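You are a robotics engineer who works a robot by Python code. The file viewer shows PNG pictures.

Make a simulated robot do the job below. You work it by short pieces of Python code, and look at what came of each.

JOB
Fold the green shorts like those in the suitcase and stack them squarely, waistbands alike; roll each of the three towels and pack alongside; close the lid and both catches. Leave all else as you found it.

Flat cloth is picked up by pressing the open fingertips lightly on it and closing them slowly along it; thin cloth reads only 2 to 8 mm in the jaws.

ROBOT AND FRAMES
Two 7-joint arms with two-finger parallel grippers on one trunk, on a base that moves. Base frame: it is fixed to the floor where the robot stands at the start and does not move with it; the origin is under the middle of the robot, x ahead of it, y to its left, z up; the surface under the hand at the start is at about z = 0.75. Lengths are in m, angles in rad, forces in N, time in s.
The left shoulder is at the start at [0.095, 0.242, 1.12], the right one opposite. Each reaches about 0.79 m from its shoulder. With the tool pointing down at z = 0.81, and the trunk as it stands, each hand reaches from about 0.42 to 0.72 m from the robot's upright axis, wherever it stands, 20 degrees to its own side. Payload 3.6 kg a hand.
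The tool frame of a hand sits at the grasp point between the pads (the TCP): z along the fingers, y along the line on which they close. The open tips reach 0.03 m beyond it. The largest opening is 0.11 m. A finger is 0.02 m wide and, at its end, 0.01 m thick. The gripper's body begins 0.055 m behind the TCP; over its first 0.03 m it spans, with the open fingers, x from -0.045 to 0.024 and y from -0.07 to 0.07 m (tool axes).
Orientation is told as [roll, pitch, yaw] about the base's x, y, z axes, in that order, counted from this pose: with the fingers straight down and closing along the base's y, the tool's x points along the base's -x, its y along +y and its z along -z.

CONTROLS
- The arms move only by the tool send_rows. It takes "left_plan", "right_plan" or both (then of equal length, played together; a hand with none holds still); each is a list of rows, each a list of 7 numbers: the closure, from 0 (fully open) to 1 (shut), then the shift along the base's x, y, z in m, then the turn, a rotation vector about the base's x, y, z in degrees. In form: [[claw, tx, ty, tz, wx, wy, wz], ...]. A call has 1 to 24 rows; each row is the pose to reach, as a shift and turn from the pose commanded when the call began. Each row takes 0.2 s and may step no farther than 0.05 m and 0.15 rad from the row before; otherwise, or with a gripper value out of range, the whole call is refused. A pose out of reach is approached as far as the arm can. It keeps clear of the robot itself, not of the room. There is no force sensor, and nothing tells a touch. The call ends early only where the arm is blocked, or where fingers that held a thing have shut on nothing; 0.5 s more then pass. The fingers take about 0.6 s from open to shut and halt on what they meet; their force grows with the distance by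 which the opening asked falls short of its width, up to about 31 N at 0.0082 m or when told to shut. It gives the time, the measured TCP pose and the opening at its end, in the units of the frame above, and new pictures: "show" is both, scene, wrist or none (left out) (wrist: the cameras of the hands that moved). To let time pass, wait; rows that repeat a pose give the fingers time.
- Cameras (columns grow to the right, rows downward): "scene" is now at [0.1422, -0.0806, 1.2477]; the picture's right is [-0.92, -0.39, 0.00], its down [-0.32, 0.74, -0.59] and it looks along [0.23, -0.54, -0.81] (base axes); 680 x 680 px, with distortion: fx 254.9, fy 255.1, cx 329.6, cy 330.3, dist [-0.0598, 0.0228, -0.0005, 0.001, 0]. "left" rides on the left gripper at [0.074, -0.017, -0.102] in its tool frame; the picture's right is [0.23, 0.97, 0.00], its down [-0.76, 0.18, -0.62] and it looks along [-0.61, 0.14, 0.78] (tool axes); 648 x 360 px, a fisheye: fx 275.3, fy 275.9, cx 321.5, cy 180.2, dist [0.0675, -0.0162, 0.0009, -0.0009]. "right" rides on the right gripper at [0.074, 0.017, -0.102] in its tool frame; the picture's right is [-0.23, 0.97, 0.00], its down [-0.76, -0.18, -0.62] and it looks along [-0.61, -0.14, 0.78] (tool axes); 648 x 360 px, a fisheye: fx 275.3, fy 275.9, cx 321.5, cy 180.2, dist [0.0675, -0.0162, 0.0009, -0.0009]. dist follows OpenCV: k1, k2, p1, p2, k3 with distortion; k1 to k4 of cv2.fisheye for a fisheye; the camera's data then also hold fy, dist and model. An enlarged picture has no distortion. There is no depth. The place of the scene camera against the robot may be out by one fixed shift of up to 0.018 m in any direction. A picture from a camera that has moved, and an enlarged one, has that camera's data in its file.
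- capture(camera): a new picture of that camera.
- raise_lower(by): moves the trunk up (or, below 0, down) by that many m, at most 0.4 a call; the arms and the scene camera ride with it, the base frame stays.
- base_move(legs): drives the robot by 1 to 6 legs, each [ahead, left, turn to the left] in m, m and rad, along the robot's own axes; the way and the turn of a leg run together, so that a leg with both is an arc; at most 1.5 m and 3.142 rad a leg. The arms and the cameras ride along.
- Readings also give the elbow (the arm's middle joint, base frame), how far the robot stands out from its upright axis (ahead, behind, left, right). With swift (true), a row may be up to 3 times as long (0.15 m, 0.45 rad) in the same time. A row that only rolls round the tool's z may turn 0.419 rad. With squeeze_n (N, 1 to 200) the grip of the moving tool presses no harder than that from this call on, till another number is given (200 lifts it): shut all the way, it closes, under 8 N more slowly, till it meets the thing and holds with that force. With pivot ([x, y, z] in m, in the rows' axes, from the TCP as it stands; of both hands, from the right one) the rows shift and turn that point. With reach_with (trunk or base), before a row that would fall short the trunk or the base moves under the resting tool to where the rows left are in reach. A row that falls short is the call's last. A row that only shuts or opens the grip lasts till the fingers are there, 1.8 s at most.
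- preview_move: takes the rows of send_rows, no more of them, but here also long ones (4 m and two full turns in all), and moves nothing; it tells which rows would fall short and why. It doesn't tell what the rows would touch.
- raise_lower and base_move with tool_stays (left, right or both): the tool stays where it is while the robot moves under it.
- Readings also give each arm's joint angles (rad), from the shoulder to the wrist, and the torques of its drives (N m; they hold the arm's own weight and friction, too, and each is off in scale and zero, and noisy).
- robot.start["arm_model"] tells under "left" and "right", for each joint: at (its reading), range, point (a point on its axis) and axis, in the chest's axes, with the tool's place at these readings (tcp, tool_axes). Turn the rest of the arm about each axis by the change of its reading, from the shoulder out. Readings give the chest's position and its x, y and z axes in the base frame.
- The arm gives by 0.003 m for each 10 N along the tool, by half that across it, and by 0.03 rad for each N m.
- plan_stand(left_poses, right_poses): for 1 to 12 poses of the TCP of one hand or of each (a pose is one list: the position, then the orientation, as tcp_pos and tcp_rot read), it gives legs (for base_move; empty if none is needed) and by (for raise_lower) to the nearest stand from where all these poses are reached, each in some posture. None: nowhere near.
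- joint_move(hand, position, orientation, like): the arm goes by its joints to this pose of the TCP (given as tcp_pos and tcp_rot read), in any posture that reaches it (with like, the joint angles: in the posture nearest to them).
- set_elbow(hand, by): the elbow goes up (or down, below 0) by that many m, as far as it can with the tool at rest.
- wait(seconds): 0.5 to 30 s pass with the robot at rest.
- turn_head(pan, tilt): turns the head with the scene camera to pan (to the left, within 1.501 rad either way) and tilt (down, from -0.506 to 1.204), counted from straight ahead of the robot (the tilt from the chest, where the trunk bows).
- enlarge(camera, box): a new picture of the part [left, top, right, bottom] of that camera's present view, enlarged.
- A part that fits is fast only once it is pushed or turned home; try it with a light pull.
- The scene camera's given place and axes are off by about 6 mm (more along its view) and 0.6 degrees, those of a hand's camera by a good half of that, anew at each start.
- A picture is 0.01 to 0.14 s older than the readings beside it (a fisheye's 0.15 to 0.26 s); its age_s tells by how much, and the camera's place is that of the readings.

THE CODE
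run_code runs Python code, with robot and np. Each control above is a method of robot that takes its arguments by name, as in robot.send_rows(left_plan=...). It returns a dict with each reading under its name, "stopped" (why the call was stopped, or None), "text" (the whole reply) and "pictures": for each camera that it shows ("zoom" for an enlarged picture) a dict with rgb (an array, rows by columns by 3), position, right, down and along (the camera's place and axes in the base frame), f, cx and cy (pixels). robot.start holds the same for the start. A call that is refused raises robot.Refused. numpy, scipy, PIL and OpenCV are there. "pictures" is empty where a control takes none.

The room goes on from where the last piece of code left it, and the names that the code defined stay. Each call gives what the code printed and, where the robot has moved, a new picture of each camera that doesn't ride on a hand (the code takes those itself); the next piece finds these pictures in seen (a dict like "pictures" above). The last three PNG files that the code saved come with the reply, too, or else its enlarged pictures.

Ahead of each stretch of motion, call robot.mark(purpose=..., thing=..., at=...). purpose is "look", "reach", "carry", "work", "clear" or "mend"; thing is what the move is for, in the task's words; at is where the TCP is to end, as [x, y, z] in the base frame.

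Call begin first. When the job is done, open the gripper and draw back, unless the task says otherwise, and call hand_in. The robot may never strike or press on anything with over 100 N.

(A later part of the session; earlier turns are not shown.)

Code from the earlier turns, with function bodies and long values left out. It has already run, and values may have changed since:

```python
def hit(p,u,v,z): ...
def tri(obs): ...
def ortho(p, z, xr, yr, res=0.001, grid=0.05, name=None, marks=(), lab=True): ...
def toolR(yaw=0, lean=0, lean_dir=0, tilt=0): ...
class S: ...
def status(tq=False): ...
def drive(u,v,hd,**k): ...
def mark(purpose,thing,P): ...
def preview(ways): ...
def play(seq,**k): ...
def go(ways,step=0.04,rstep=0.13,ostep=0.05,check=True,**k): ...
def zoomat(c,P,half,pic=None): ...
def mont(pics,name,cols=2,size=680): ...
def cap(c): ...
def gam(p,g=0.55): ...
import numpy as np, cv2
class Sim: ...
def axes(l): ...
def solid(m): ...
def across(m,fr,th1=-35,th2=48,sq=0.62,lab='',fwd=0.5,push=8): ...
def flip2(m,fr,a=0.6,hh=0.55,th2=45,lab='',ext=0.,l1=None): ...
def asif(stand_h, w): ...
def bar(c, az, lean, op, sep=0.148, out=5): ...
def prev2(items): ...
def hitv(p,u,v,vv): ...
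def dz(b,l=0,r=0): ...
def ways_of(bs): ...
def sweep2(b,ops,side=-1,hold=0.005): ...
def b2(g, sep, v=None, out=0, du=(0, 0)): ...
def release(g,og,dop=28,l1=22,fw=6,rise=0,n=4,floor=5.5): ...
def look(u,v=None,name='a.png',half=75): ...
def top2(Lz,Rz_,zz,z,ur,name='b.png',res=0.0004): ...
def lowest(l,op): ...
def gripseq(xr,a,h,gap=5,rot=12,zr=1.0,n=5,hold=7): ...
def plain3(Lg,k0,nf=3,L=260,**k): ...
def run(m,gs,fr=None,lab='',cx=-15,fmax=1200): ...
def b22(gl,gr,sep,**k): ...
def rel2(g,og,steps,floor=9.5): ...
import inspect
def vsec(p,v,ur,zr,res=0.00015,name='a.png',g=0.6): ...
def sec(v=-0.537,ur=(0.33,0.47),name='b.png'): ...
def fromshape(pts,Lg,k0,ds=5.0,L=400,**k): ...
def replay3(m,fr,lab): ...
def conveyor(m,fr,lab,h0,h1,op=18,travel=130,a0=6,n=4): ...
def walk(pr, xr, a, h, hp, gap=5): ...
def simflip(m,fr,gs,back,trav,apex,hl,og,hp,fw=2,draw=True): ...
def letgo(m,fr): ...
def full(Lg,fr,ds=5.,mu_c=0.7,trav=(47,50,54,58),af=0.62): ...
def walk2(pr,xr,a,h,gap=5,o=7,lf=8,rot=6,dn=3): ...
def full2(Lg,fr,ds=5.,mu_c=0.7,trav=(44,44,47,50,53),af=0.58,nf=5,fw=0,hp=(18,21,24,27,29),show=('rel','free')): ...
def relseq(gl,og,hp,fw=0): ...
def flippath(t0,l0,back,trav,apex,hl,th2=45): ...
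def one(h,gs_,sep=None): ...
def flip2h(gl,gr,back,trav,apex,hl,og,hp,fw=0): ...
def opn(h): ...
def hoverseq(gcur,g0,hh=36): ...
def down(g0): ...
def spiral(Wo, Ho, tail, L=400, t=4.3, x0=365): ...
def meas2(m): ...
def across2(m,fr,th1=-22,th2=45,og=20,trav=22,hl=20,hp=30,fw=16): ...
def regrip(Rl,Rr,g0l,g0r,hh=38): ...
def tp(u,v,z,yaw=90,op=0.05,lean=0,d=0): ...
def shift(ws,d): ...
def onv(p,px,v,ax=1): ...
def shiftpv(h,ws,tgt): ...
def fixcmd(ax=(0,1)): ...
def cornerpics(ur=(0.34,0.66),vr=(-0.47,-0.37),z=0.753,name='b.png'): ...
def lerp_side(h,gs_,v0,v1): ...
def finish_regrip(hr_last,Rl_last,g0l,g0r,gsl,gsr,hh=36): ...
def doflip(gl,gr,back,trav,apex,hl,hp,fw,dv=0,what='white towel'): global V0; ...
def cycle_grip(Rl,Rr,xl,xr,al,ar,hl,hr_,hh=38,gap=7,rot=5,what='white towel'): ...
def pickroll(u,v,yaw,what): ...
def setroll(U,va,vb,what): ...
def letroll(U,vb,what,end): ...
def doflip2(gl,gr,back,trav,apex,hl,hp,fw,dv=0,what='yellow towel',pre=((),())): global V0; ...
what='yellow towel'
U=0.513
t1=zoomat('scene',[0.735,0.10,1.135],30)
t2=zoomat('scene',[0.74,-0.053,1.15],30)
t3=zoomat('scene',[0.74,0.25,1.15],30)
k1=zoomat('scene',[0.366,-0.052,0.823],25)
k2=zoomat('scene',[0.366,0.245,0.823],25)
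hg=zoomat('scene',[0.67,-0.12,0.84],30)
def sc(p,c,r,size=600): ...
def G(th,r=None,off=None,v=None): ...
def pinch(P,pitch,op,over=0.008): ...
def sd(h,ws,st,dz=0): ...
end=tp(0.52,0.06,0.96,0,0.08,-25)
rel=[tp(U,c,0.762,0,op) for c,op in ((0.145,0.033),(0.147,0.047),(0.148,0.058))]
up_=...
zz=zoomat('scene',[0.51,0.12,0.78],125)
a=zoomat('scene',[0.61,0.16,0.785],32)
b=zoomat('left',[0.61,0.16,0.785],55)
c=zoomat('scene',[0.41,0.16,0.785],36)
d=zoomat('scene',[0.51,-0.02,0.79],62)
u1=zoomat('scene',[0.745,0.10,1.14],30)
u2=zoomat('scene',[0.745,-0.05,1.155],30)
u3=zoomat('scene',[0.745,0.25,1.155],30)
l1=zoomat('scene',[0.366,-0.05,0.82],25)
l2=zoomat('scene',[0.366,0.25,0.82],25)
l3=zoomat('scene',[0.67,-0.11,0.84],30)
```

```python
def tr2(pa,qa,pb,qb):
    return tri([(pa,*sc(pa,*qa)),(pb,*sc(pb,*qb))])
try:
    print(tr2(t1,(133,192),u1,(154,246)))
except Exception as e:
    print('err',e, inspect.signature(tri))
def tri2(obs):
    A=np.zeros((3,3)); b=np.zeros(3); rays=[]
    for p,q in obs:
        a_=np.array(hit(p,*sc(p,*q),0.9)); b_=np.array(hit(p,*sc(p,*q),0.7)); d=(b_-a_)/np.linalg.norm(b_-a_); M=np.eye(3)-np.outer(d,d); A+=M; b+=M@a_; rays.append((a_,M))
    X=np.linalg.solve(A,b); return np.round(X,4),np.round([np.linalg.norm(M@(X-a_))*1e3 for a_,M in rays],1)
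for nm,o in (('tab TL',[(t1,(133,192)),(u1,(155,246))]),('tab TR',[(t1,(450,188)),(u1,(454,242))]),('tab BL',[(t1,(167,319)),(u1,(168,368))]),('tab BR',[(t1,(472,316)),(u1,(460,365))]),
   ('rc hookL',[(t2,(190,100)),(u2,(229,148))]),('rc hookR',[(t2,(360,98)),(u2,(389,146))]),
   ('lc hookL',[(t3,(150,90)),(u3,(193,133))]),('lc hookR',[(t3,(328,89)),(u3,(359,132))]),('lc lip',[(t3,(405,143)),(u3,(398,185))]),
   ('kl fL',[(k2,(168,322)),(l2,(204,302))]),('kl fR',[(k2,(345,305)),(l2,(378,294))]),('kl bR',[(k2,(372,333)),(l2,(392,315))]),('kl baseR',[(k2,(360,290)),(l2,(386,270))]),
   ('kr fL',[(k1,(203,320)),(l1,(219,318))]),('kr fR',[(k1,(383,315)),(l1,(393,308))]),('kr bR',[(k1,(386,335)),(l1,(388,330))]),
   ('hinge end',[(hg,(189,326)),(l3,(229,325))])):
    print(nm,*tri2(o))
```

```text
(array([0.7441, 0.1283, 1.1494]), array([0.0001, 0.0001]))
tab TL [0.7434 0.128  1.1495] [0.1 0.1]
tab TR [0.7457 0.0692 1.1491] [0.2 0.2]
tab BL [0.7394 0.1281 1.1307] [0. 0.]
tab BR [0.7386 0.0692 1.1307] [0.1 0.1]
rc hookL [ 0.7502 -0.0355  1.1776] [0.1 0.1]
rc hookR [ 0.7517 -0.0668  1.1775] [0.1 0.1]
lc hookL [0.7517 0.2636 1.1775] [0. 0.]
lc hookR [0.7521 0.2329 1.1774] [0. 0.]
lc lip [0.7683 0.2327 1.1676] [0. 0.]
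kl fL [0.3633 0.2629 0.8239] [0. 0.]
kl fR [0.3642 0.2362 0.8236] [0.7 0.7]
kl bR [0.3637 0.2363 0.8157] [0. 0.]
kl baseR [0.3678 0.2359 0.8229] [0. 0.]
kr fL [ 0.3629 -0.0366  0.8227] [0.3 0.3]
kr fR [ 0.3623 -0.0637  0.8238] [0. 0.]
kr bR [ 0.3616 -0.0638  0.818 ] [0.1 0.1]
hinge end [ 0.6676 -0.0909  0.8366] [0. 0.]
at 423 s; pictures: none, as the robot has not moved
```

```python
HG=np.array([0.6676,0.8366]); RG=0.3152; OFF=0.013; VT=0.0986; TH0=101.9
print(G(TH0))
P0=25; R=toolR(0,-(90-P0),0)
wl=[pinch(np.array([0.60,0.145,1.10]),45,0.084),pinch(G(TH0)-R[:,2]*0.055+[0,0,0.004],P0,0.086)]
wr=[tp(0.40,-0.235,0.895,30,0.02),tp(0.365,-0.255,0.90,0,0.0)]
print(preview({'left':wl,'right':wr}))
mark('reach','lid',wl[-1][0]); go({'left':wl,'right':wr}); status()
Lc=cap('left'); a=zoomat('left',G(TH0),90); b=zoomat('scene',G(TH0),45); mont([a,b],'a.png',cols=2,size=750); mont([Lc],'b.png',cols=1,size=700)
```

```text
[0.7453 0.0986 1.1423]
every row is in reach
t 425.7 stopped None stand [-0.059  0.055  0.043] chest z 1.1232
  left uvz [0.6753 0.0986 1.179 ] err mm [-0.2  0.   0.1] rot err [-0.2  0.2  0.2] open 0.0839 q [2.311, 0.152, -1.974, 1.218, -2.37, 1.131, -2.093] elb [0.31 0.32 1.27]
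  right uvz [ 0.365  -0.2551  0.9304] err mm [ 0.  -0.1  0.4] rot err [ 0.   0.  -0.1] open 0.0 q [1.812, 1.215, -1.599, 2.157, 2.189, -1.901, 1.552] elb [ 0.17 -0.47  1.12]
at 426 s; pictures: scene, a.png, b.png
```

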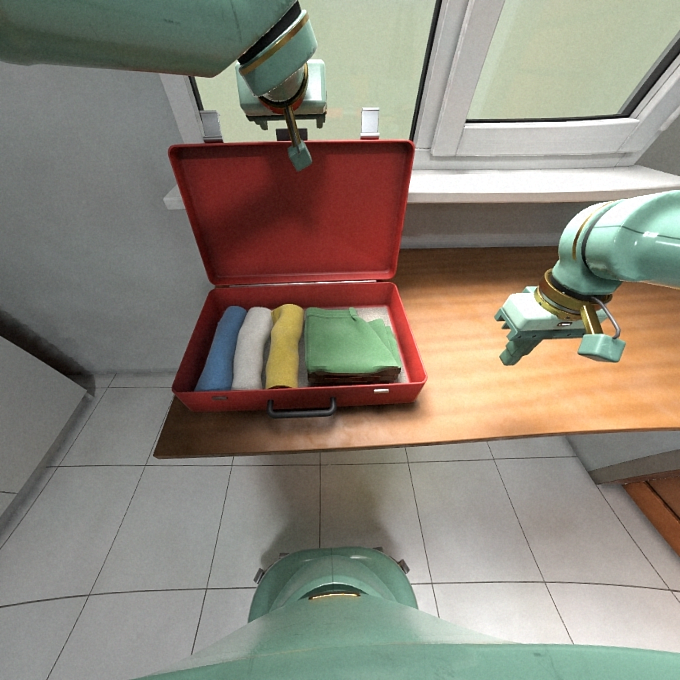

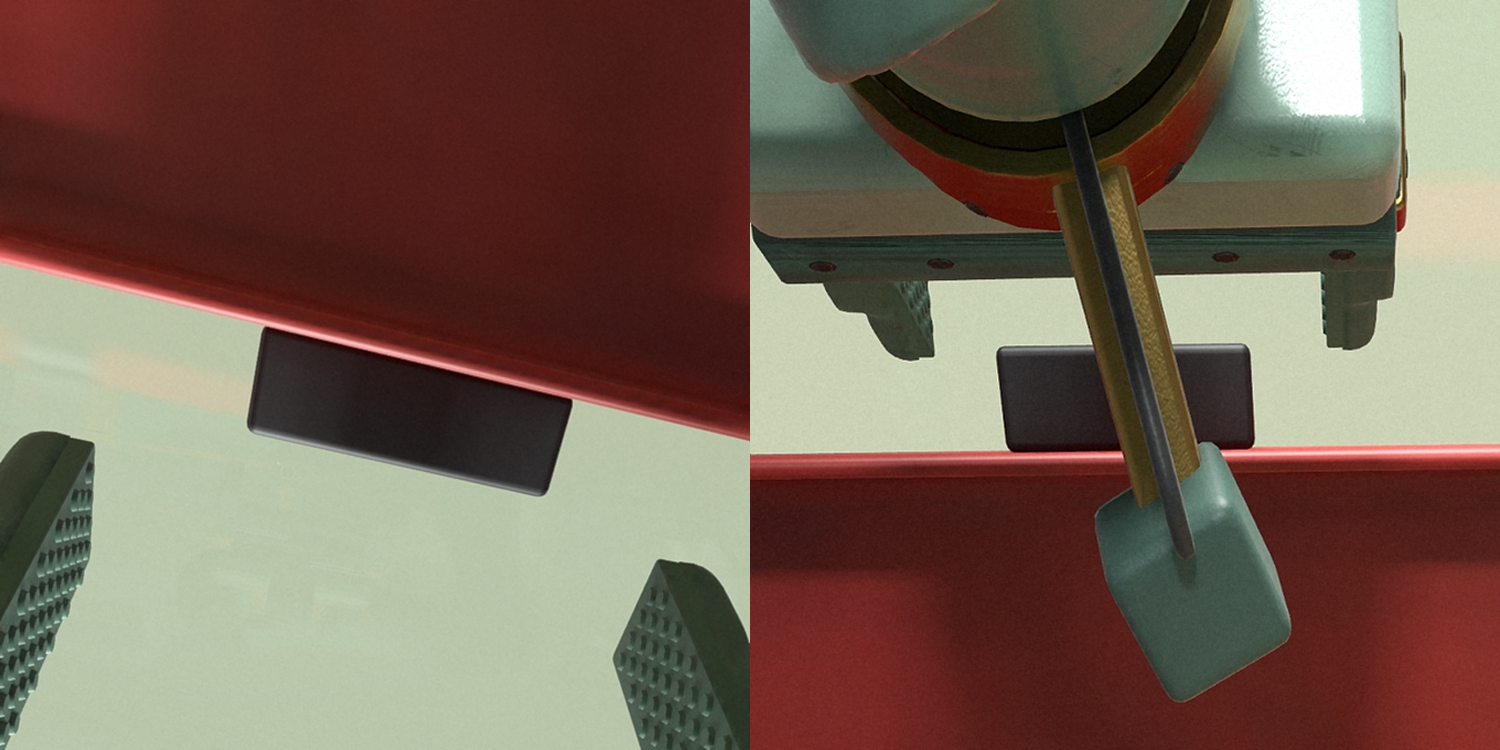

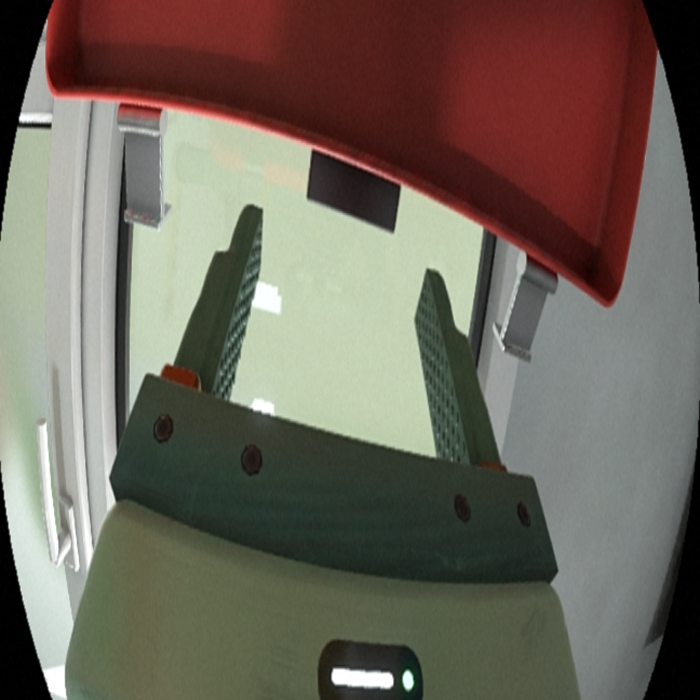

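```python
for q in ((249,431),(545,495),(264,328),(572,400)):
    print(q,[np.round(onv(a,sc(a,*q,size=750),uu,ax=0),4).tolist() for uu in (0.735,0.7445,0.754)])
print(a['position'])
# the catches as the hand camera sees them
c1=zoomat('left',[0.75,-0.051,1.16],40); c2=zoomat('left',[0.75,0.248,1.16],40); mont([c1,c2],'a.png',cols=2,size=600)
```

```text
(249, 431) [[0.735, 0.0754, 1.1501], [0.7445, 0.075, 1.1498], [0.754, 0.0747, 1.1494]]
(545, 495) [[0.735, 0.1311, 1.1501], [0.7445, 0.1336, 1.1498], [0.754, 0.1361, 1.1495]]
(264, 328) [[0.735, 0.075, 1.1324], [0.7445, 0.0746, 1.1312], [0.754, 0.0742, 1.13]]
(572, 400) [[0.735, 0.132, 1.1326], [0.7445, 0.1345, 1.1314], [0.754, 0.137, 1.1302]]
[0.5491 0.0829 1.1564]
at 426 s; pictures: a.png
```

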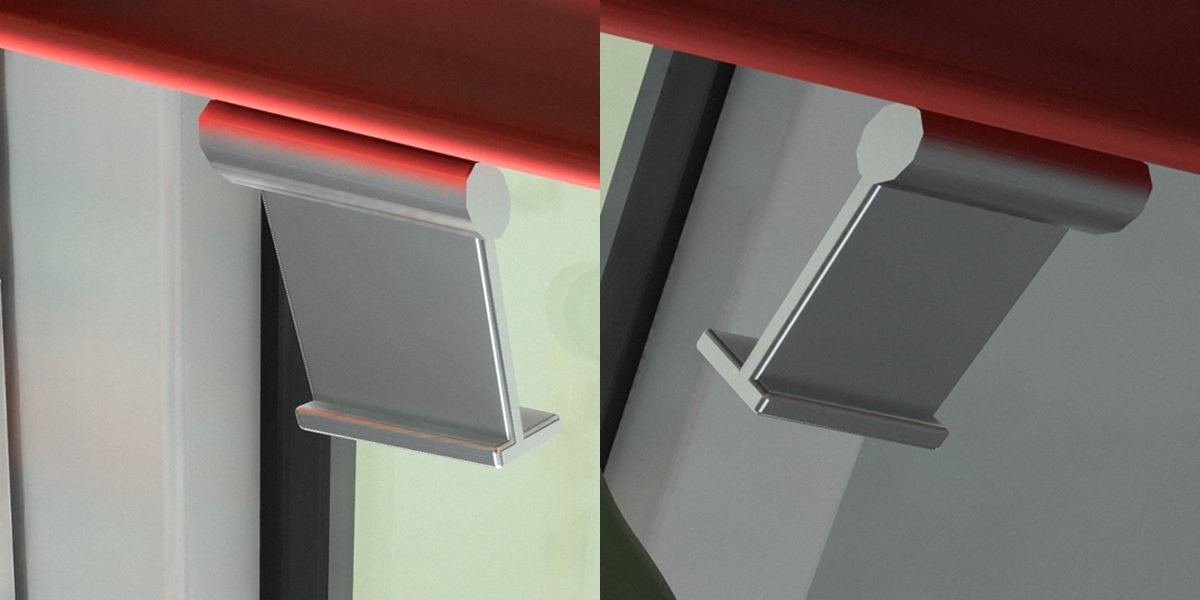

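```python
for q in ((94,443),(660,561)):
    print('tip',q,np.round(onv(a,sc(a,*q,size=750),0.6983,ax=0),4))
for uu in (0.745,0.752,0.76):
    A_=onv(c1,sc(c1,497,464),uu,ax=0); B_=onv(c2,sc(c2,158,411),uu,ax=0); print(uu,np.round(A_,4),np.round(B_,4),round(B_[1]-A_[1],4),round((B_[1]+A_[1])/2,4))
for uu in (0.735,0.742,0.75):
    A_=onv(c1,sc(c1,488,200),uu,ax=0); B_=onv(c2,sc(c2,290,143),uu,ax=0); print('barrel',uu,np.round(A_,4),np.round(B_,4),round(B_[1]-A_[1],4))
print('scene barrel',tri2([(t3,(450,388)),(u3,(429,418))]))
print(np.round(onv(u2,sc(u2,207,431),0.742,ax=0),4))
```

```text
tip (94, 443) [0.6983 0.0558 1.1574]
tip (660, 561) [0.6983 0.1418 1.1574]
0.745 [ 0.745  -0.0255  1.1754] [0.745  0.2318 1.1774] 0.2573 0.1031
0.752 [ 0.752  -0.0294  1.1761] [0.752  0.2371 1.1782] 0.2665 0.1039
0.76 [ 0.76   -0.0338  1.1769] [0.76   0.2432 1.179 ] 0.277 0.1047
barrel 0.735 [ 0.735  -0.0229  1.1363] [0.735  0.2301 1.1382] 0.253
barrel 0.742 [ 0.742  -0.0269  1.1355] [0.742  0.2356 1.1375] 0.2626
barrel 0.75 [ 0.75   -0.0315  1.1347] [0.75   0.242  1.1367] 0.2735
scene barrel (array([0.7426, 0.2312, 1.1358]), array([0.1, 0.1]))
[ 0.742  -0.0341  1.1356]
at 426 s; pictures: none, as the robot has not moved
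```

```python
HG=np.array([0.6692,0.8368]); VT=0.104
g=G(TH0); print(g)
seq=[pinch(g-R[:,2]*0.03+[0,0,0.003],P0,0.084),pinch(g-R[:,2]*0.008+[0,0,0.001],P0,0.08),pinch(g,P0,0.075),pinch(g,P0,0.063),pinch(g,P0,0.053),pinch(g,P0,0.053)]
mark('reach','lid',seq[-1][0]); play({'left':seq}); status()
a2=zoomat('left',g,110); b2_=zoomat('scene',g,30); mont([a2,b2_],'a.png',cols=2,size=750)
```

```text
[0.7469 0.104  1.1425]
t 427.6 stopped None stand [-0.059  0.055  0.043] chest z 1.1232
  left uvz [0.7264 0.1035 1.152 ] err mm [-0.6 -0.5  0.2] rot err [ 0.1 -0.1  0.3] open 0.0598 q [2.173, 0.061, -1.962, 0.92, -2.32, 0.993, -2.203] elb [0.33 0.29 1.23]
  right uvz [ 0.365  -0.2553  0.9304] err mm [-0.  -0.3  0.4] rot err [ 0.  0. -0.] open 0.0 q [1.812, 1.215, -1.599, 2.155, 2.189, -1.902, 1.552] elb [ 0.17 -0.47  1.12]
at 428 s; pictures: scene, a.png
```

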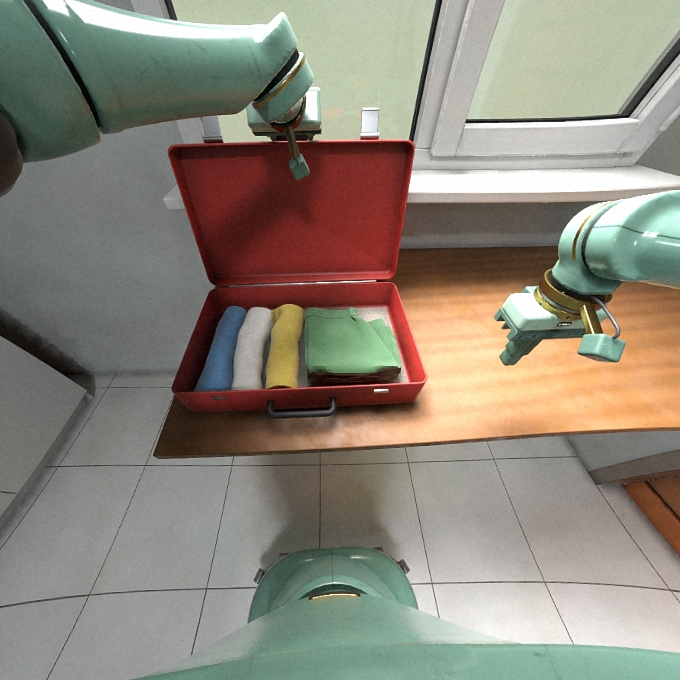

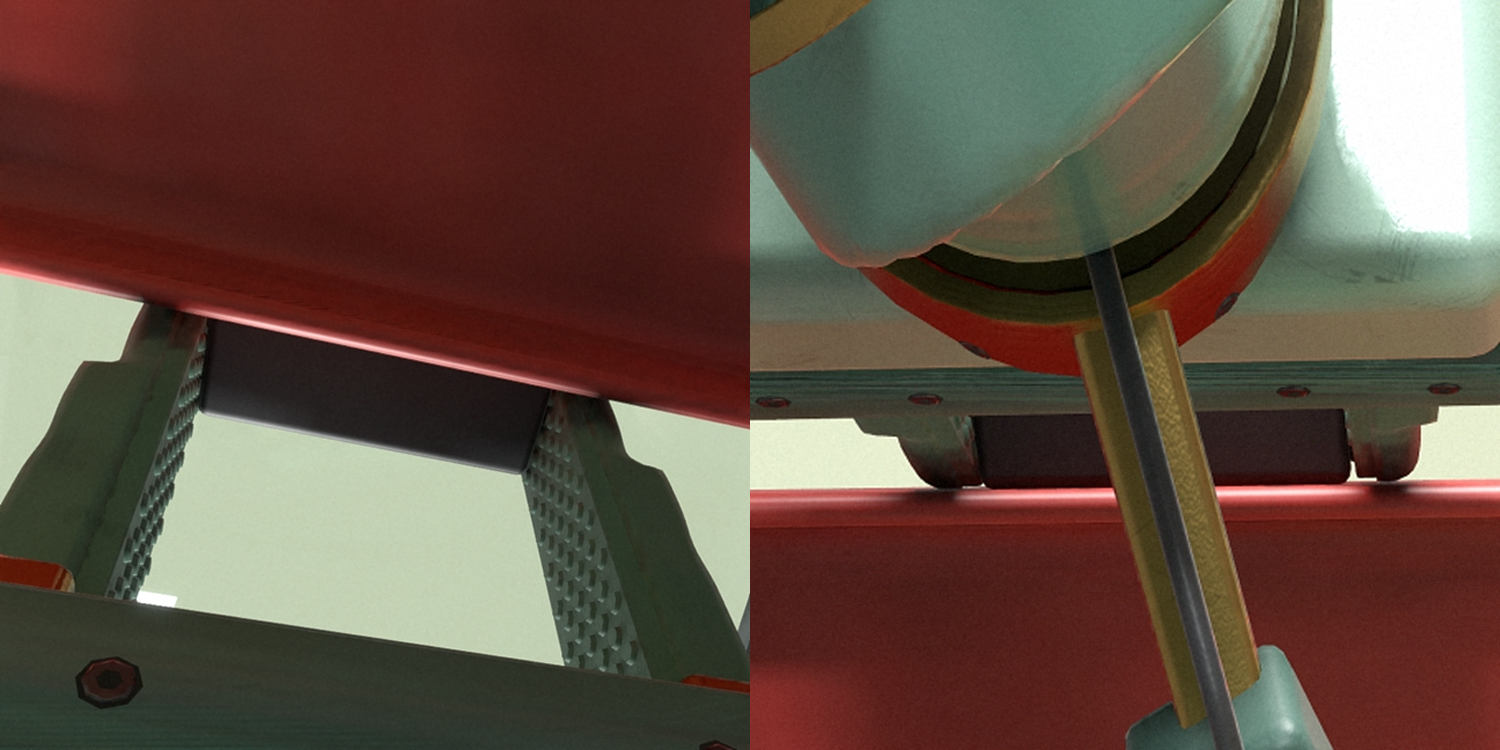

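```python
P1=50
def arcpose(t): 
    f=1-t/TH0; return pinch(G(t,v=0.104-0.002*f),P0+(P1-P0)*f,0.053)
ths=[100,96,90.5,84,77,70,63,56,50,45]
ths2=[40,34,28,22,16.5,11.5,7.5,4.5,2.2,0.8]
print(preview({'left':[arcpose(t) for t in ths+ths2]}))
mark('work','lid',arcpose(0)[0]); play({'left':[arcpose(t) for t in ths]}); status()
g=G(45); a2=zoomat('left',g,110); b2_=zoomat('scene',g,60); mont([a2,b2_],'a.png',cols=2,size=750)
```

```text
every row is in reach
t 430.1 stopped None stand [-0.059  0.055  0.043] chest z 1.1233
  left uvz [0.4394 0.103  1.0823] err mm [ 1.   0.1 -0.4] rot err [ 0.3 -0.5  0.2] open 0.0598 q [2.524, 0.316, -1.977, 2.185, -2.426, 1.553, -1.646] elb [0.27 0.37 1.32]
  right uvz [ 0.3655 -0.2554  0.9302] err mm [ 0.5 -0.4  0.2] rot err [ 0.  0. -0.] open 0.0 q [1.812, 1.215, -1.599, 2.155, 2.189, -1.901, 1.55] elb [ 0.17 -0.47  1.12]
at 430 s; pictures: scene, a.png
```

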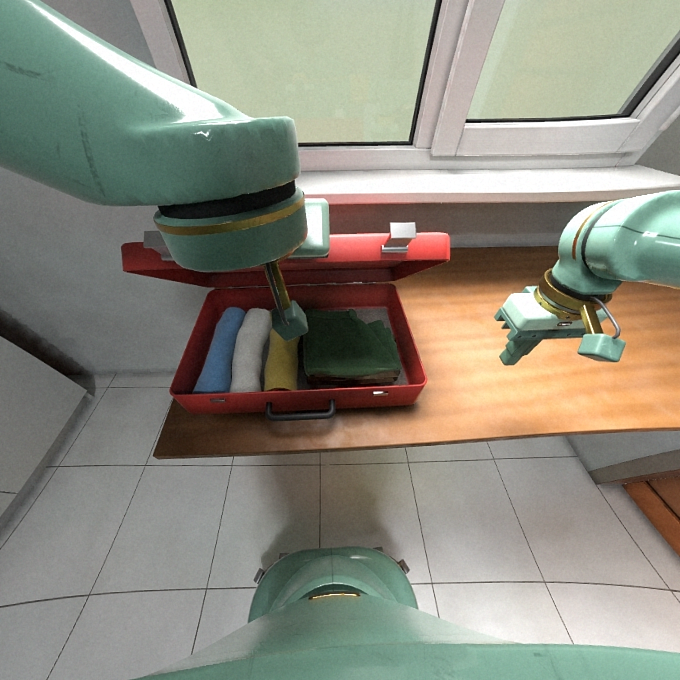

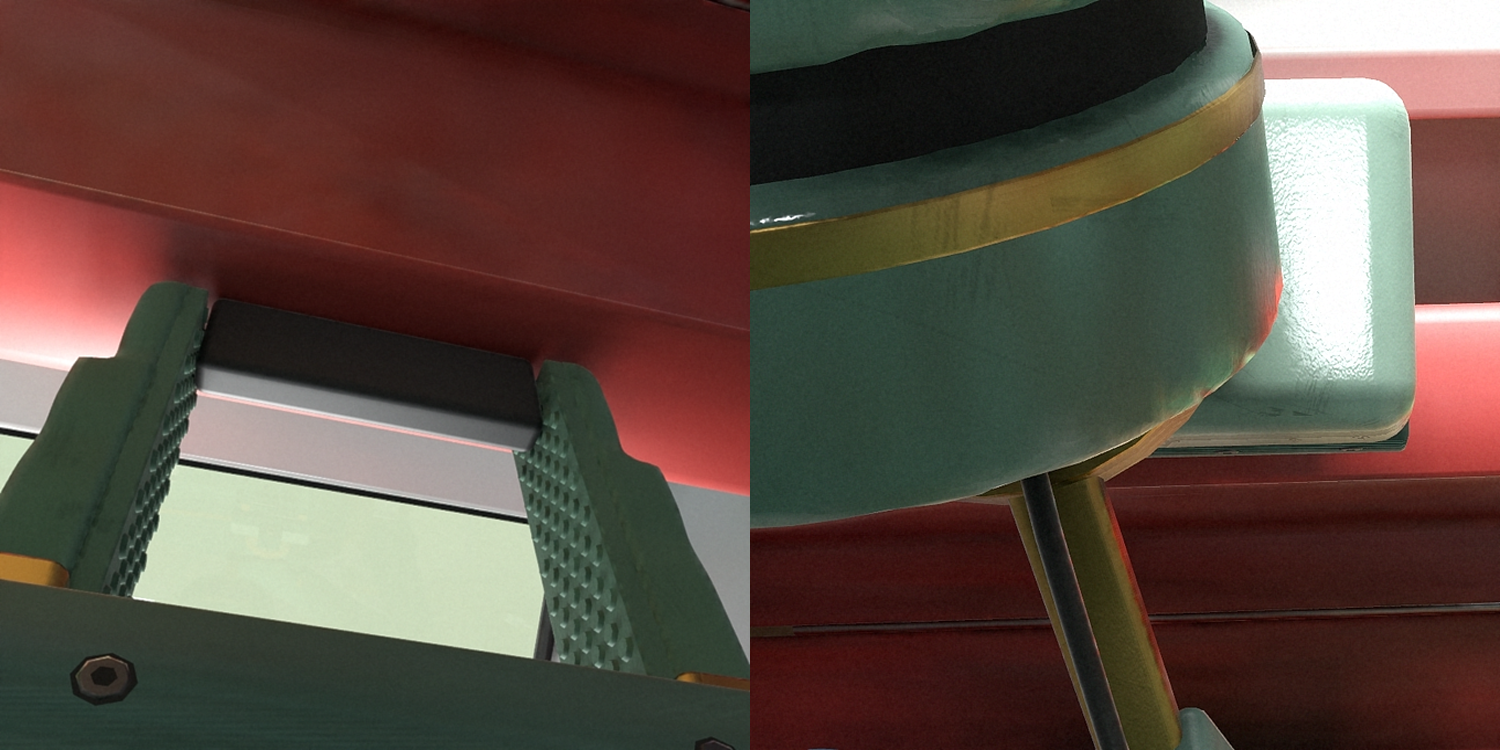

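```python
m=S.meas['left']; Pm,Rm=np.array(m[0]),np.array(m[1])
for nm,q,vv in (('out low',(541,425),0.133),('out up',(531,449),0.133),('base low',(532,361),0.133),('tip low corner',(541,363),0.133)):
    X=onv(a2,sc(a2,*q,size=750),vv,ax=1); print(nm,np.round(X,4),'tool mm',np.round(Rm.T@(X-Pm)*1e3,1))
n1=zoomat('scene',[0.366,-0.05,0.82],25); n2=zoomat('scene',[0.366,0.25,0.82],25); n3=zoomat('scene',[0.67,-0.11,0.84],30)
mont([n2,n1,n3],'a.png',cols=3,size=600)
```

```text
out low [0.4501 0.133  1.0691] tool mm [ 3.8 29.9 16.7]
out up [0.4534 0.133  1.0732] tool mm [-1.5 29.9 16.8]
base low [0.4615 0.133  1.0559] tool mm [ 7.  29.8 33.9]
tip low corner [0.4558 0.133  1.0572] tool mm [ 9.5 29.8 28.7]
at 430 s; pictures: a.png
```

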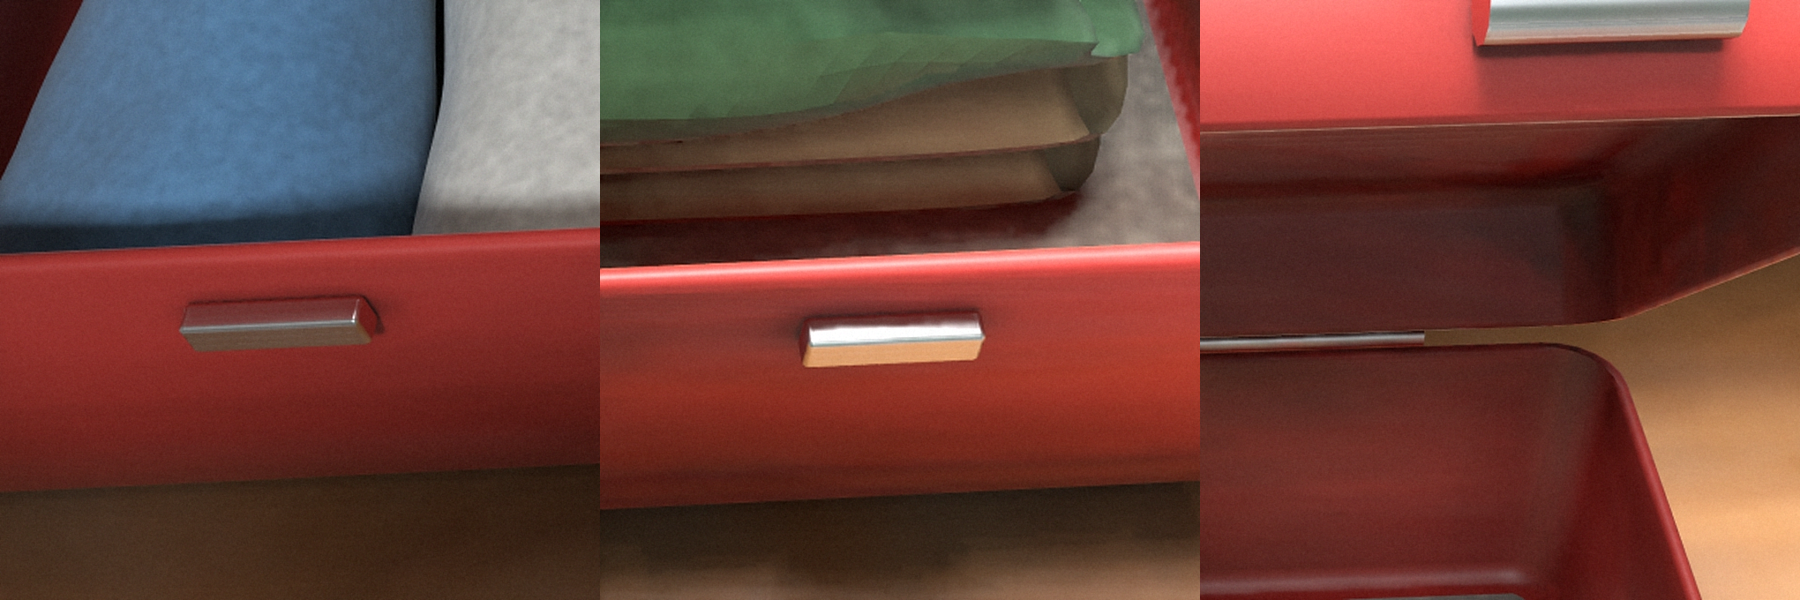

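```python
for nm,p,q,p0,q0,z in (('kl',n2,(354,321),l2,(378,294),0.8236),('kr',n1,(384,338),l1,(393,308),0.8236),('hinge',n3,(224,339),l3,(229,325),0.8366)):
    X=np.array(hit(p,*sc(p,*q),z)); X0=np.array(hit(p0,*sc(p0,*q0),z)); print(nm,np.round(X,4),np.round((X-X0)*1e3,1))
```

```text
kl [0.359  0.2386 0.8236] [-4.3  2.7  0. ]
kr [ 0.3575 -0.0614  0.8236] [-4.8  2.4  0. ]
hinge [ 0.6617 -0.0885  0.8366] [-5.8  2.3  0. ]
at 430 s; pictures: none, as the robot has not moved
```

```python
HG=np.array([0.6642,0.8368])
def arcpose2(t):
    f=1-t/45.65; return pinch(G(t,r=0.3118+0.0015*f,v=0.1029),39+(50-39)*f,0.053)
print(arcpose2(45.65)[0],S.cmd['left'][0])
ths2=[41,35,28.5,22,16,11,7,4,2,0.8,0.2]
seq=[arcpose2(t) for t in ths2]
print(preview({'left':seq}))
play({'left':seq}); status()
g=G(0,r=0.3133); a2=zoomat('left',g,110); b2_=zoomat('scene',[0.36,-0.05,0.84],35); b3=zoomat('scene',[0.36,0.25,0.84],35); mont([a2,b3,b2_],'a.png',cols=3,size=600)
```

```text
[0.4384 0.1029 1.0827] [0.4384 0.1029 1.0827]
every row is in reach
t 432.6 stopped None stand [-0.059  0.055  0.043] chest z 1.124
  left uvz [0.3375 0.1028 0.8717] err mm [ 0.7 -0.1  4. ] rot err [ 0.2 -1.   0.2] open 0.0598 q [2.126, 0.023, -2.25, 2.365, -2.84, 1.705, -1.122] elb [0.34 0.28 1.21]
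  right uvz [ 0.3648 -0.2547  0.9299] err mm [-0.2  0.3 -0.1] rot err [0.  0.  0.1] open 0.0 q [1.808, 1.213, -1.599, 2.157, 2.185, -1.899, 1.552] elb [ 0.17 -0.47  1.12]
at 433 s; pictures: scene, a.png
```

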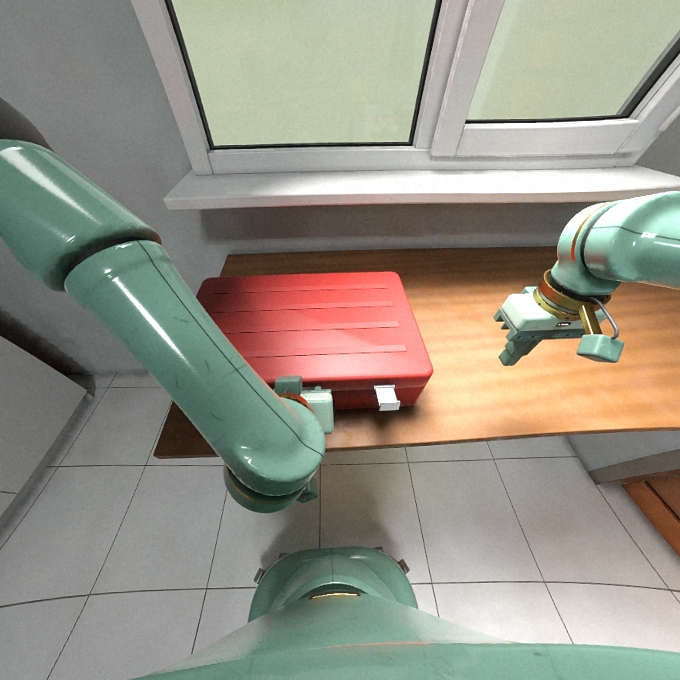

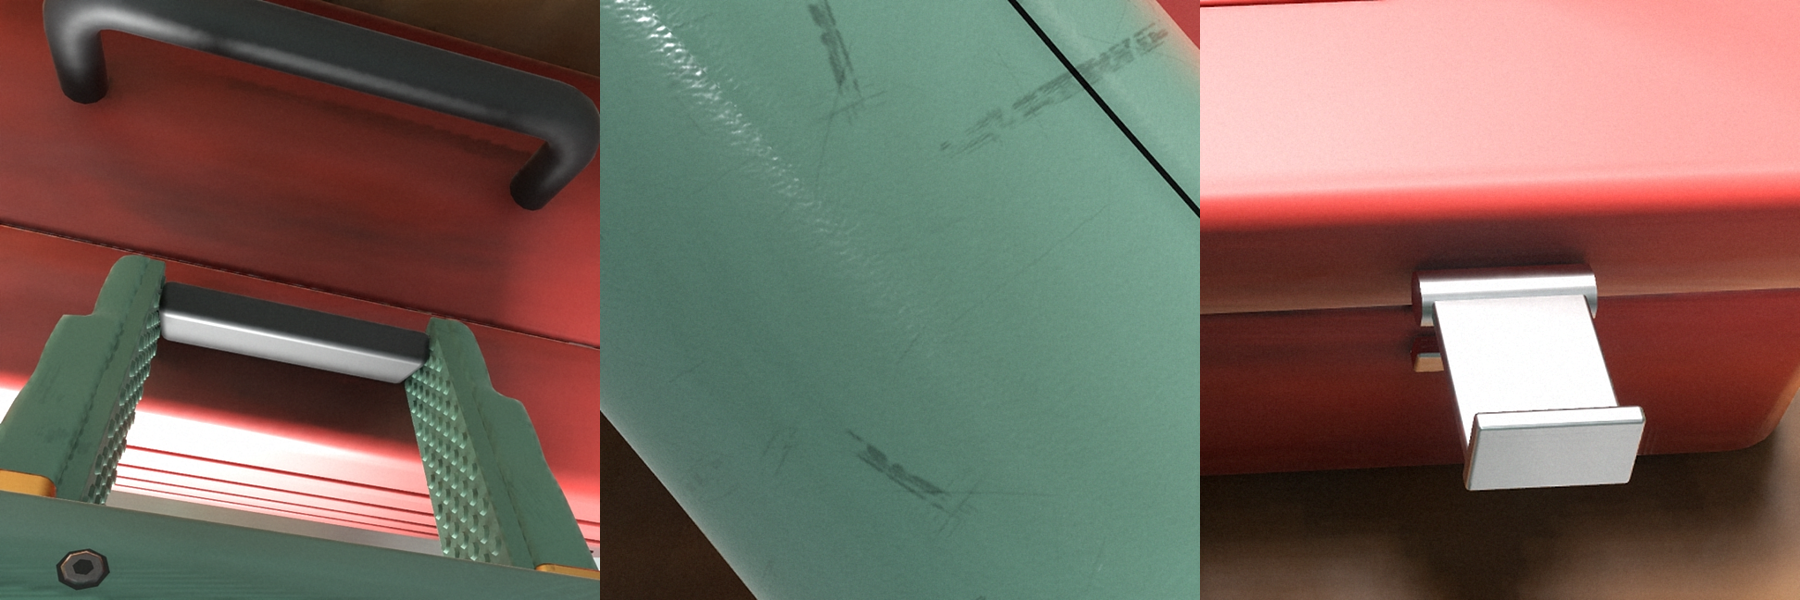

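```python
r1=zoomat('scene',[0.345,-0.048,0.845],25); r2=zoomat('left',[0.345,-0.048,0.84],45); r3=zoomat('left',[0.345,0.252,0.84],45)
mont([r1,gam(r2),gam(r3)],'a.png',cols=3,size=600); mont([cap('left'),cap('right')],'b.png',cols=2,size=700)
```

```text
at 433 s; pictures: a.png, b.png
```

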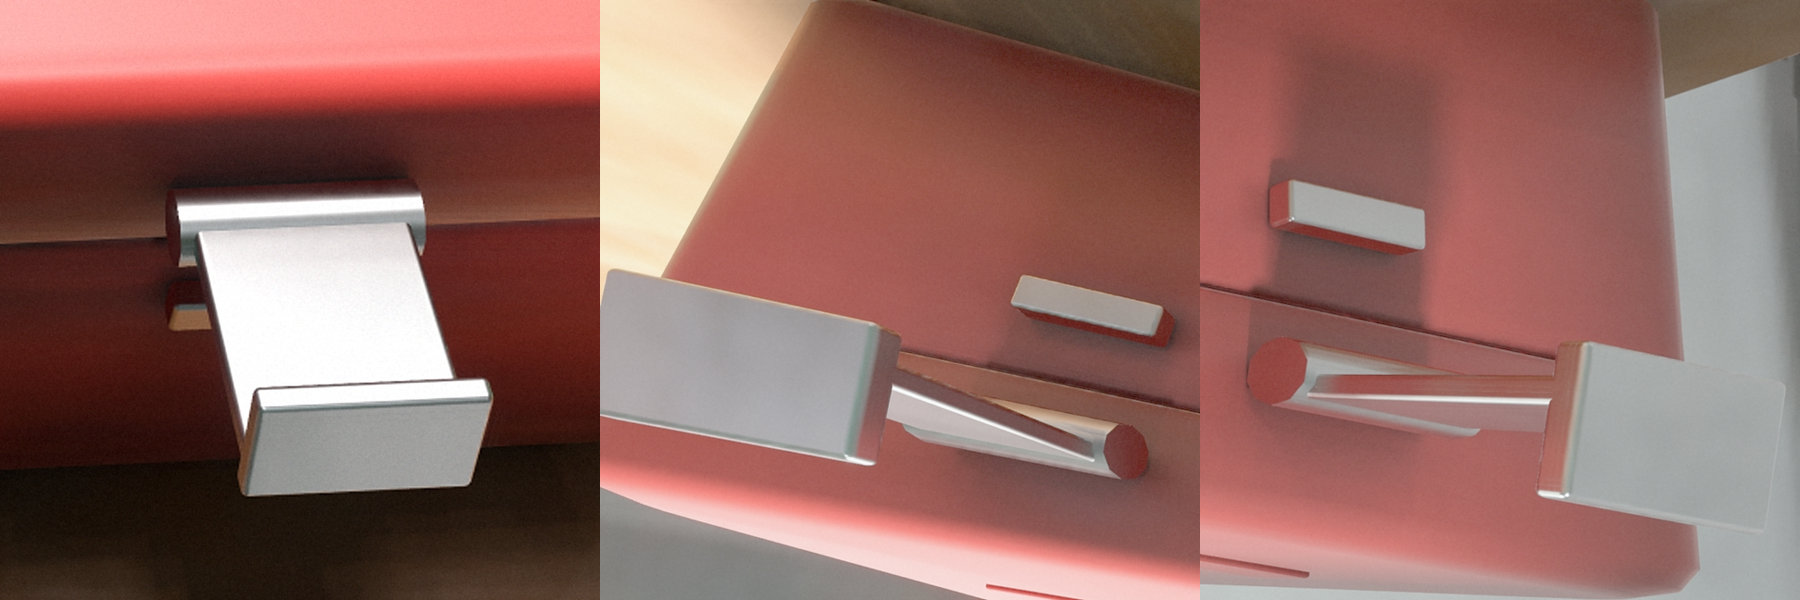

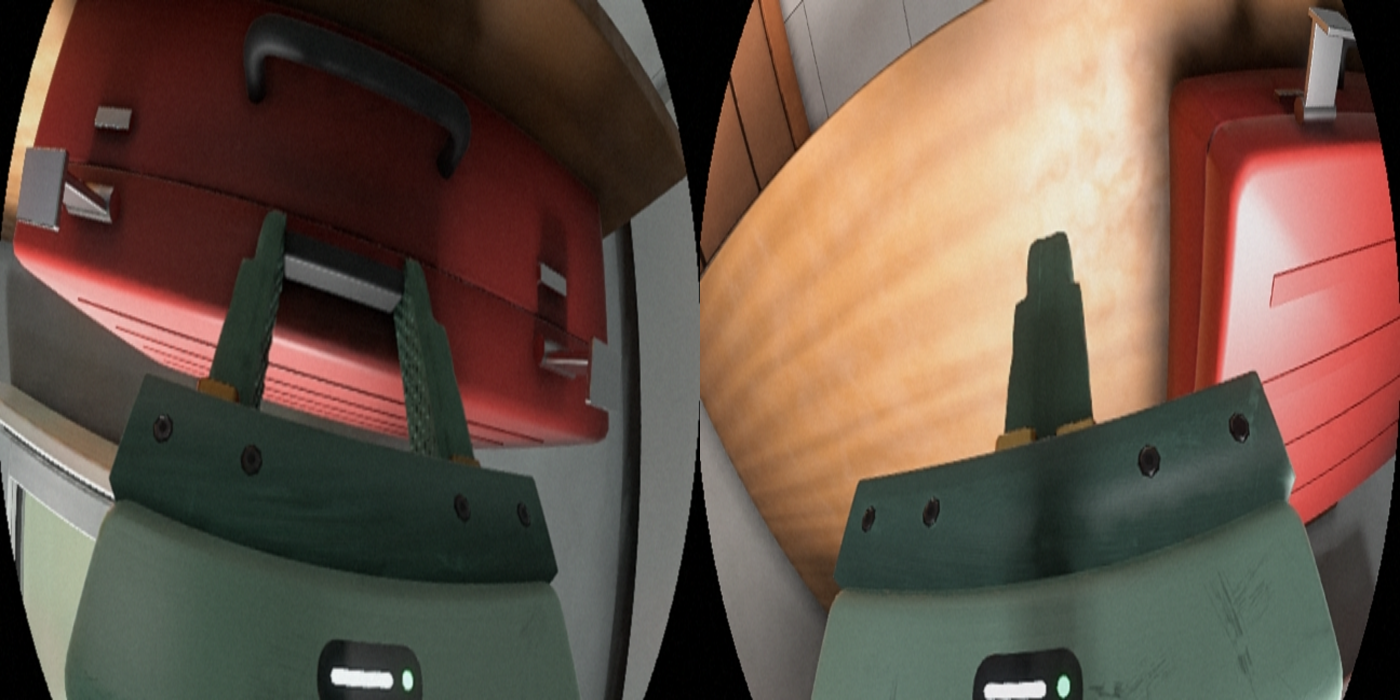

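```python
r4=zoomat('right',[0.345,-0.048,0.84],30)
mont([r4],'a.png',cols=1,size=600)
for nm,o in (('barrel L end',[(r1,(173,228)),(r2,(527,451))]),('lip outer top L',[(r1,(262,408)),(r2,(249,458))]),('hook outer bottom L',[(r1,(247,495)),(r2,(273,322))]),('lip outer top R',[(r1,(491,399)),(r2,(0,412))]),('hook outer bottom R',[(r1,(472,484)),(r2,(8,270))]),('keeper front top L',[(r1,(174,309)),(r2,(555,335))]),('keeper front bottom L',[(r1,(171,330)),(r2,(563,307))])):
    print(nm,*tri2(o))
for nm,q,vv in (('barrel R end',(76,371),0.2345),('lip outer top R',(366,497),0.236),('hook bottom R',(388,342),0.236),('keeper top R',(88,222),0.239),('keeper bottom R',(90,181),0.239)):
    print('left catch',nm,[np.round(onv(r3,sc(r3,*q),v_,ax=1),4).tolist() for v_ in (vv,vv+0.002)])
```

```text
barrel L end [ 0.3566 -0.0294  0.8496] [1.4 1.4]
lip outer top L [ 0.3177 -0.0319  0.8726] [1.6 1.6]
hook outer bottom L [ 0.3141 -0.0322  0.8529] [1.6 1.6]
lip outer top R [ 0.3182 -0.0629  0.8721] [2.2 2.2]
hook outer bottom R [ 0.3142 -0.0636  0.8532] [1.8 1.8]
keeper front top L [ 0.3578 -0.0332  0.8214] [1.6 1.6]
keeper front bottom L [ 0.3578 -0.0336  0.8143] [1.7 1.7]
left catch barrel R end [[0.3591, 0.2345, 0.8508], [0.361, 0.2365, 0.8501]]
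left catch lip outer top R [[0.3192, 0.236, 0.8739], [0.3206, 0.238, 0.8736]]
left catch hook bottom R [[0.3157, 0.236, 0.8545], [0.3171, 0.238, 0.8539]]
left catch keeper top R [[0.361, 0.239, 0.8229], [0.363, 0.241, 0.8218]]
left catch keeper bottom R [[0.3605, 0.239, 0.8154], [0.3625, 0.241, 0.8142]]
at 433 s; pictures: a.png
```

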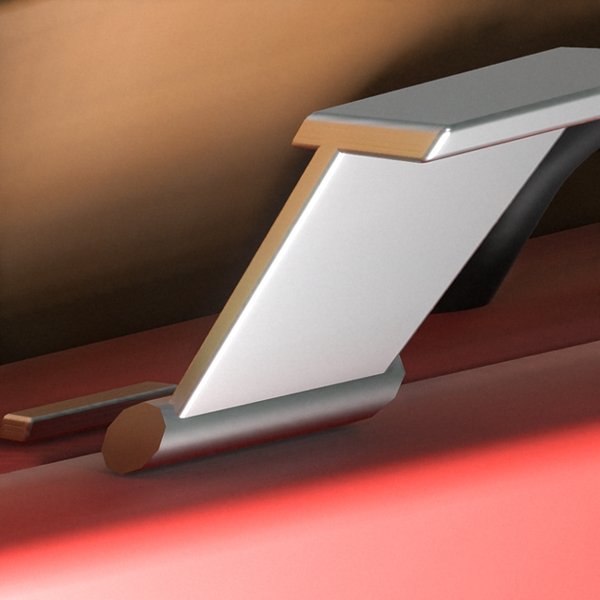

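```python
cl=S.cmd['left']; Rt=np.array(cl[1]); g=np.array(cl[0])+Rt[:,2]*0.022+[0,0,0.003]
LEAN=-4
wl=[pinch(g,50,0.068),pinch(g+[-0.004,0,0.008],51,0.076),pinch(g+[-0.018,0.004,0.04],60,0.07),tp(0.325,0.17,0.902,0,0.035,-16),tp(0.316,0.252,0.897,0,0.0,LEAN)]
cr=S.cmd['right']
wr=[tp(0.365,-0.255,0.90,0,0.0),tp(0.363,-0.25,0.90,0,0.0),tp(0.352,-0.21,0.902,0,0.0,-1),tp(0.33,-0.125,0.902,0,0.0,-3),tp(0.315,-0.0475,0.897,0,0.0,LEAN)]
def lippath(bar_,v,e=0.006,phis=(26,12,-3,-18,-32,-45,-56,-64,-69)):
    o=[]
    for p in phis:
        r=0.044-0.0027*np.clip((10-p)/60,0,1); t=np.radians(p)
        o.append(tp(bar_[0]-r*np.cos(t)+e-0.010,v,bar_[1]+r*np.sin(t),0,0.0,LEAN))
    return o
print(preview({'left':wl+lippath((0.359,0.8505),0.252),'right':wr+lippath((0.3566,0.8496),-0.0475)}))
print(sd('left',wl,(-0.059,0.055)))
```

```text
every row is in reach
[0.285 0.28  0.273 0.262 0.269]
at 433 s; pictures: scene
```

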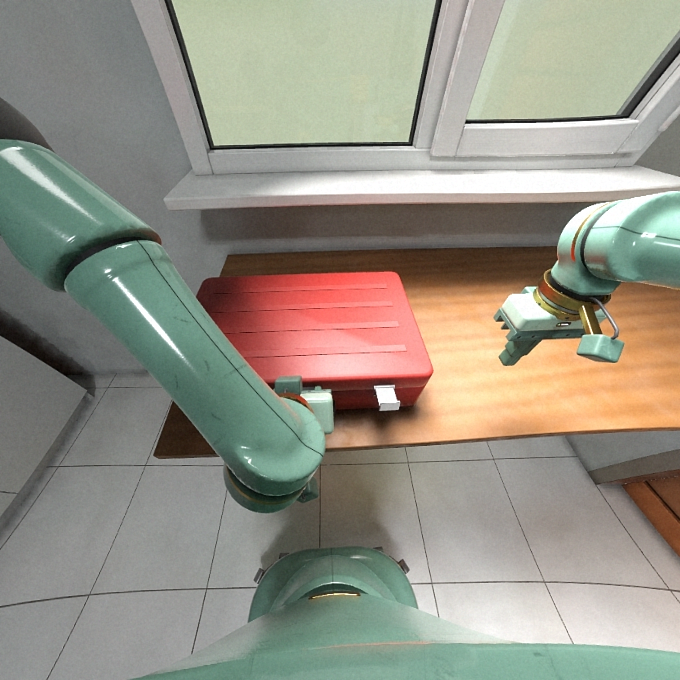

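```python
mark('reach','catches',wl[-1][0]); go({'left':wl,'right':wr}); status()
h1=zoomat('left',[0.335,0.252,0.87],70); h2=zoomat('right',[0.335,-0.0475,0.87],70); h3=zoomat('scene',[0.335,0.252,0.87],35); h4=zoomat('scene',[0.335,-0.0475,0.87],35)
mont([h1,h2,h3,h4],'a.png',cols=2,size=600)
```

```text
t 435.1 stopped None stand [-0.059  0.055  0.043] chest z 1.1237
  left uvz [0.3129 0.2515 0.927 ] err mm [-1.  -0.5  0.1] rot err [-0.1 -0.2 -0.2] open 0.0 q [2.314, 0.862, -2.169, 2.426, -1.957, 1.412, -2.073] elb [0.24 0.52 1.22]
  right uvz [ 0.3125 -0.0472  0.927 ] err mm [-0.4  0.3  0.1] rot err [-0.4  0.2 -0.3] open 0.0 q [1.89, 0.572, -1.688, 2.295, 2.093, -1.791, 2.285] elb [ 0.31 -0.33  1.15]
at 435 s; pictures: scene, a.png
```

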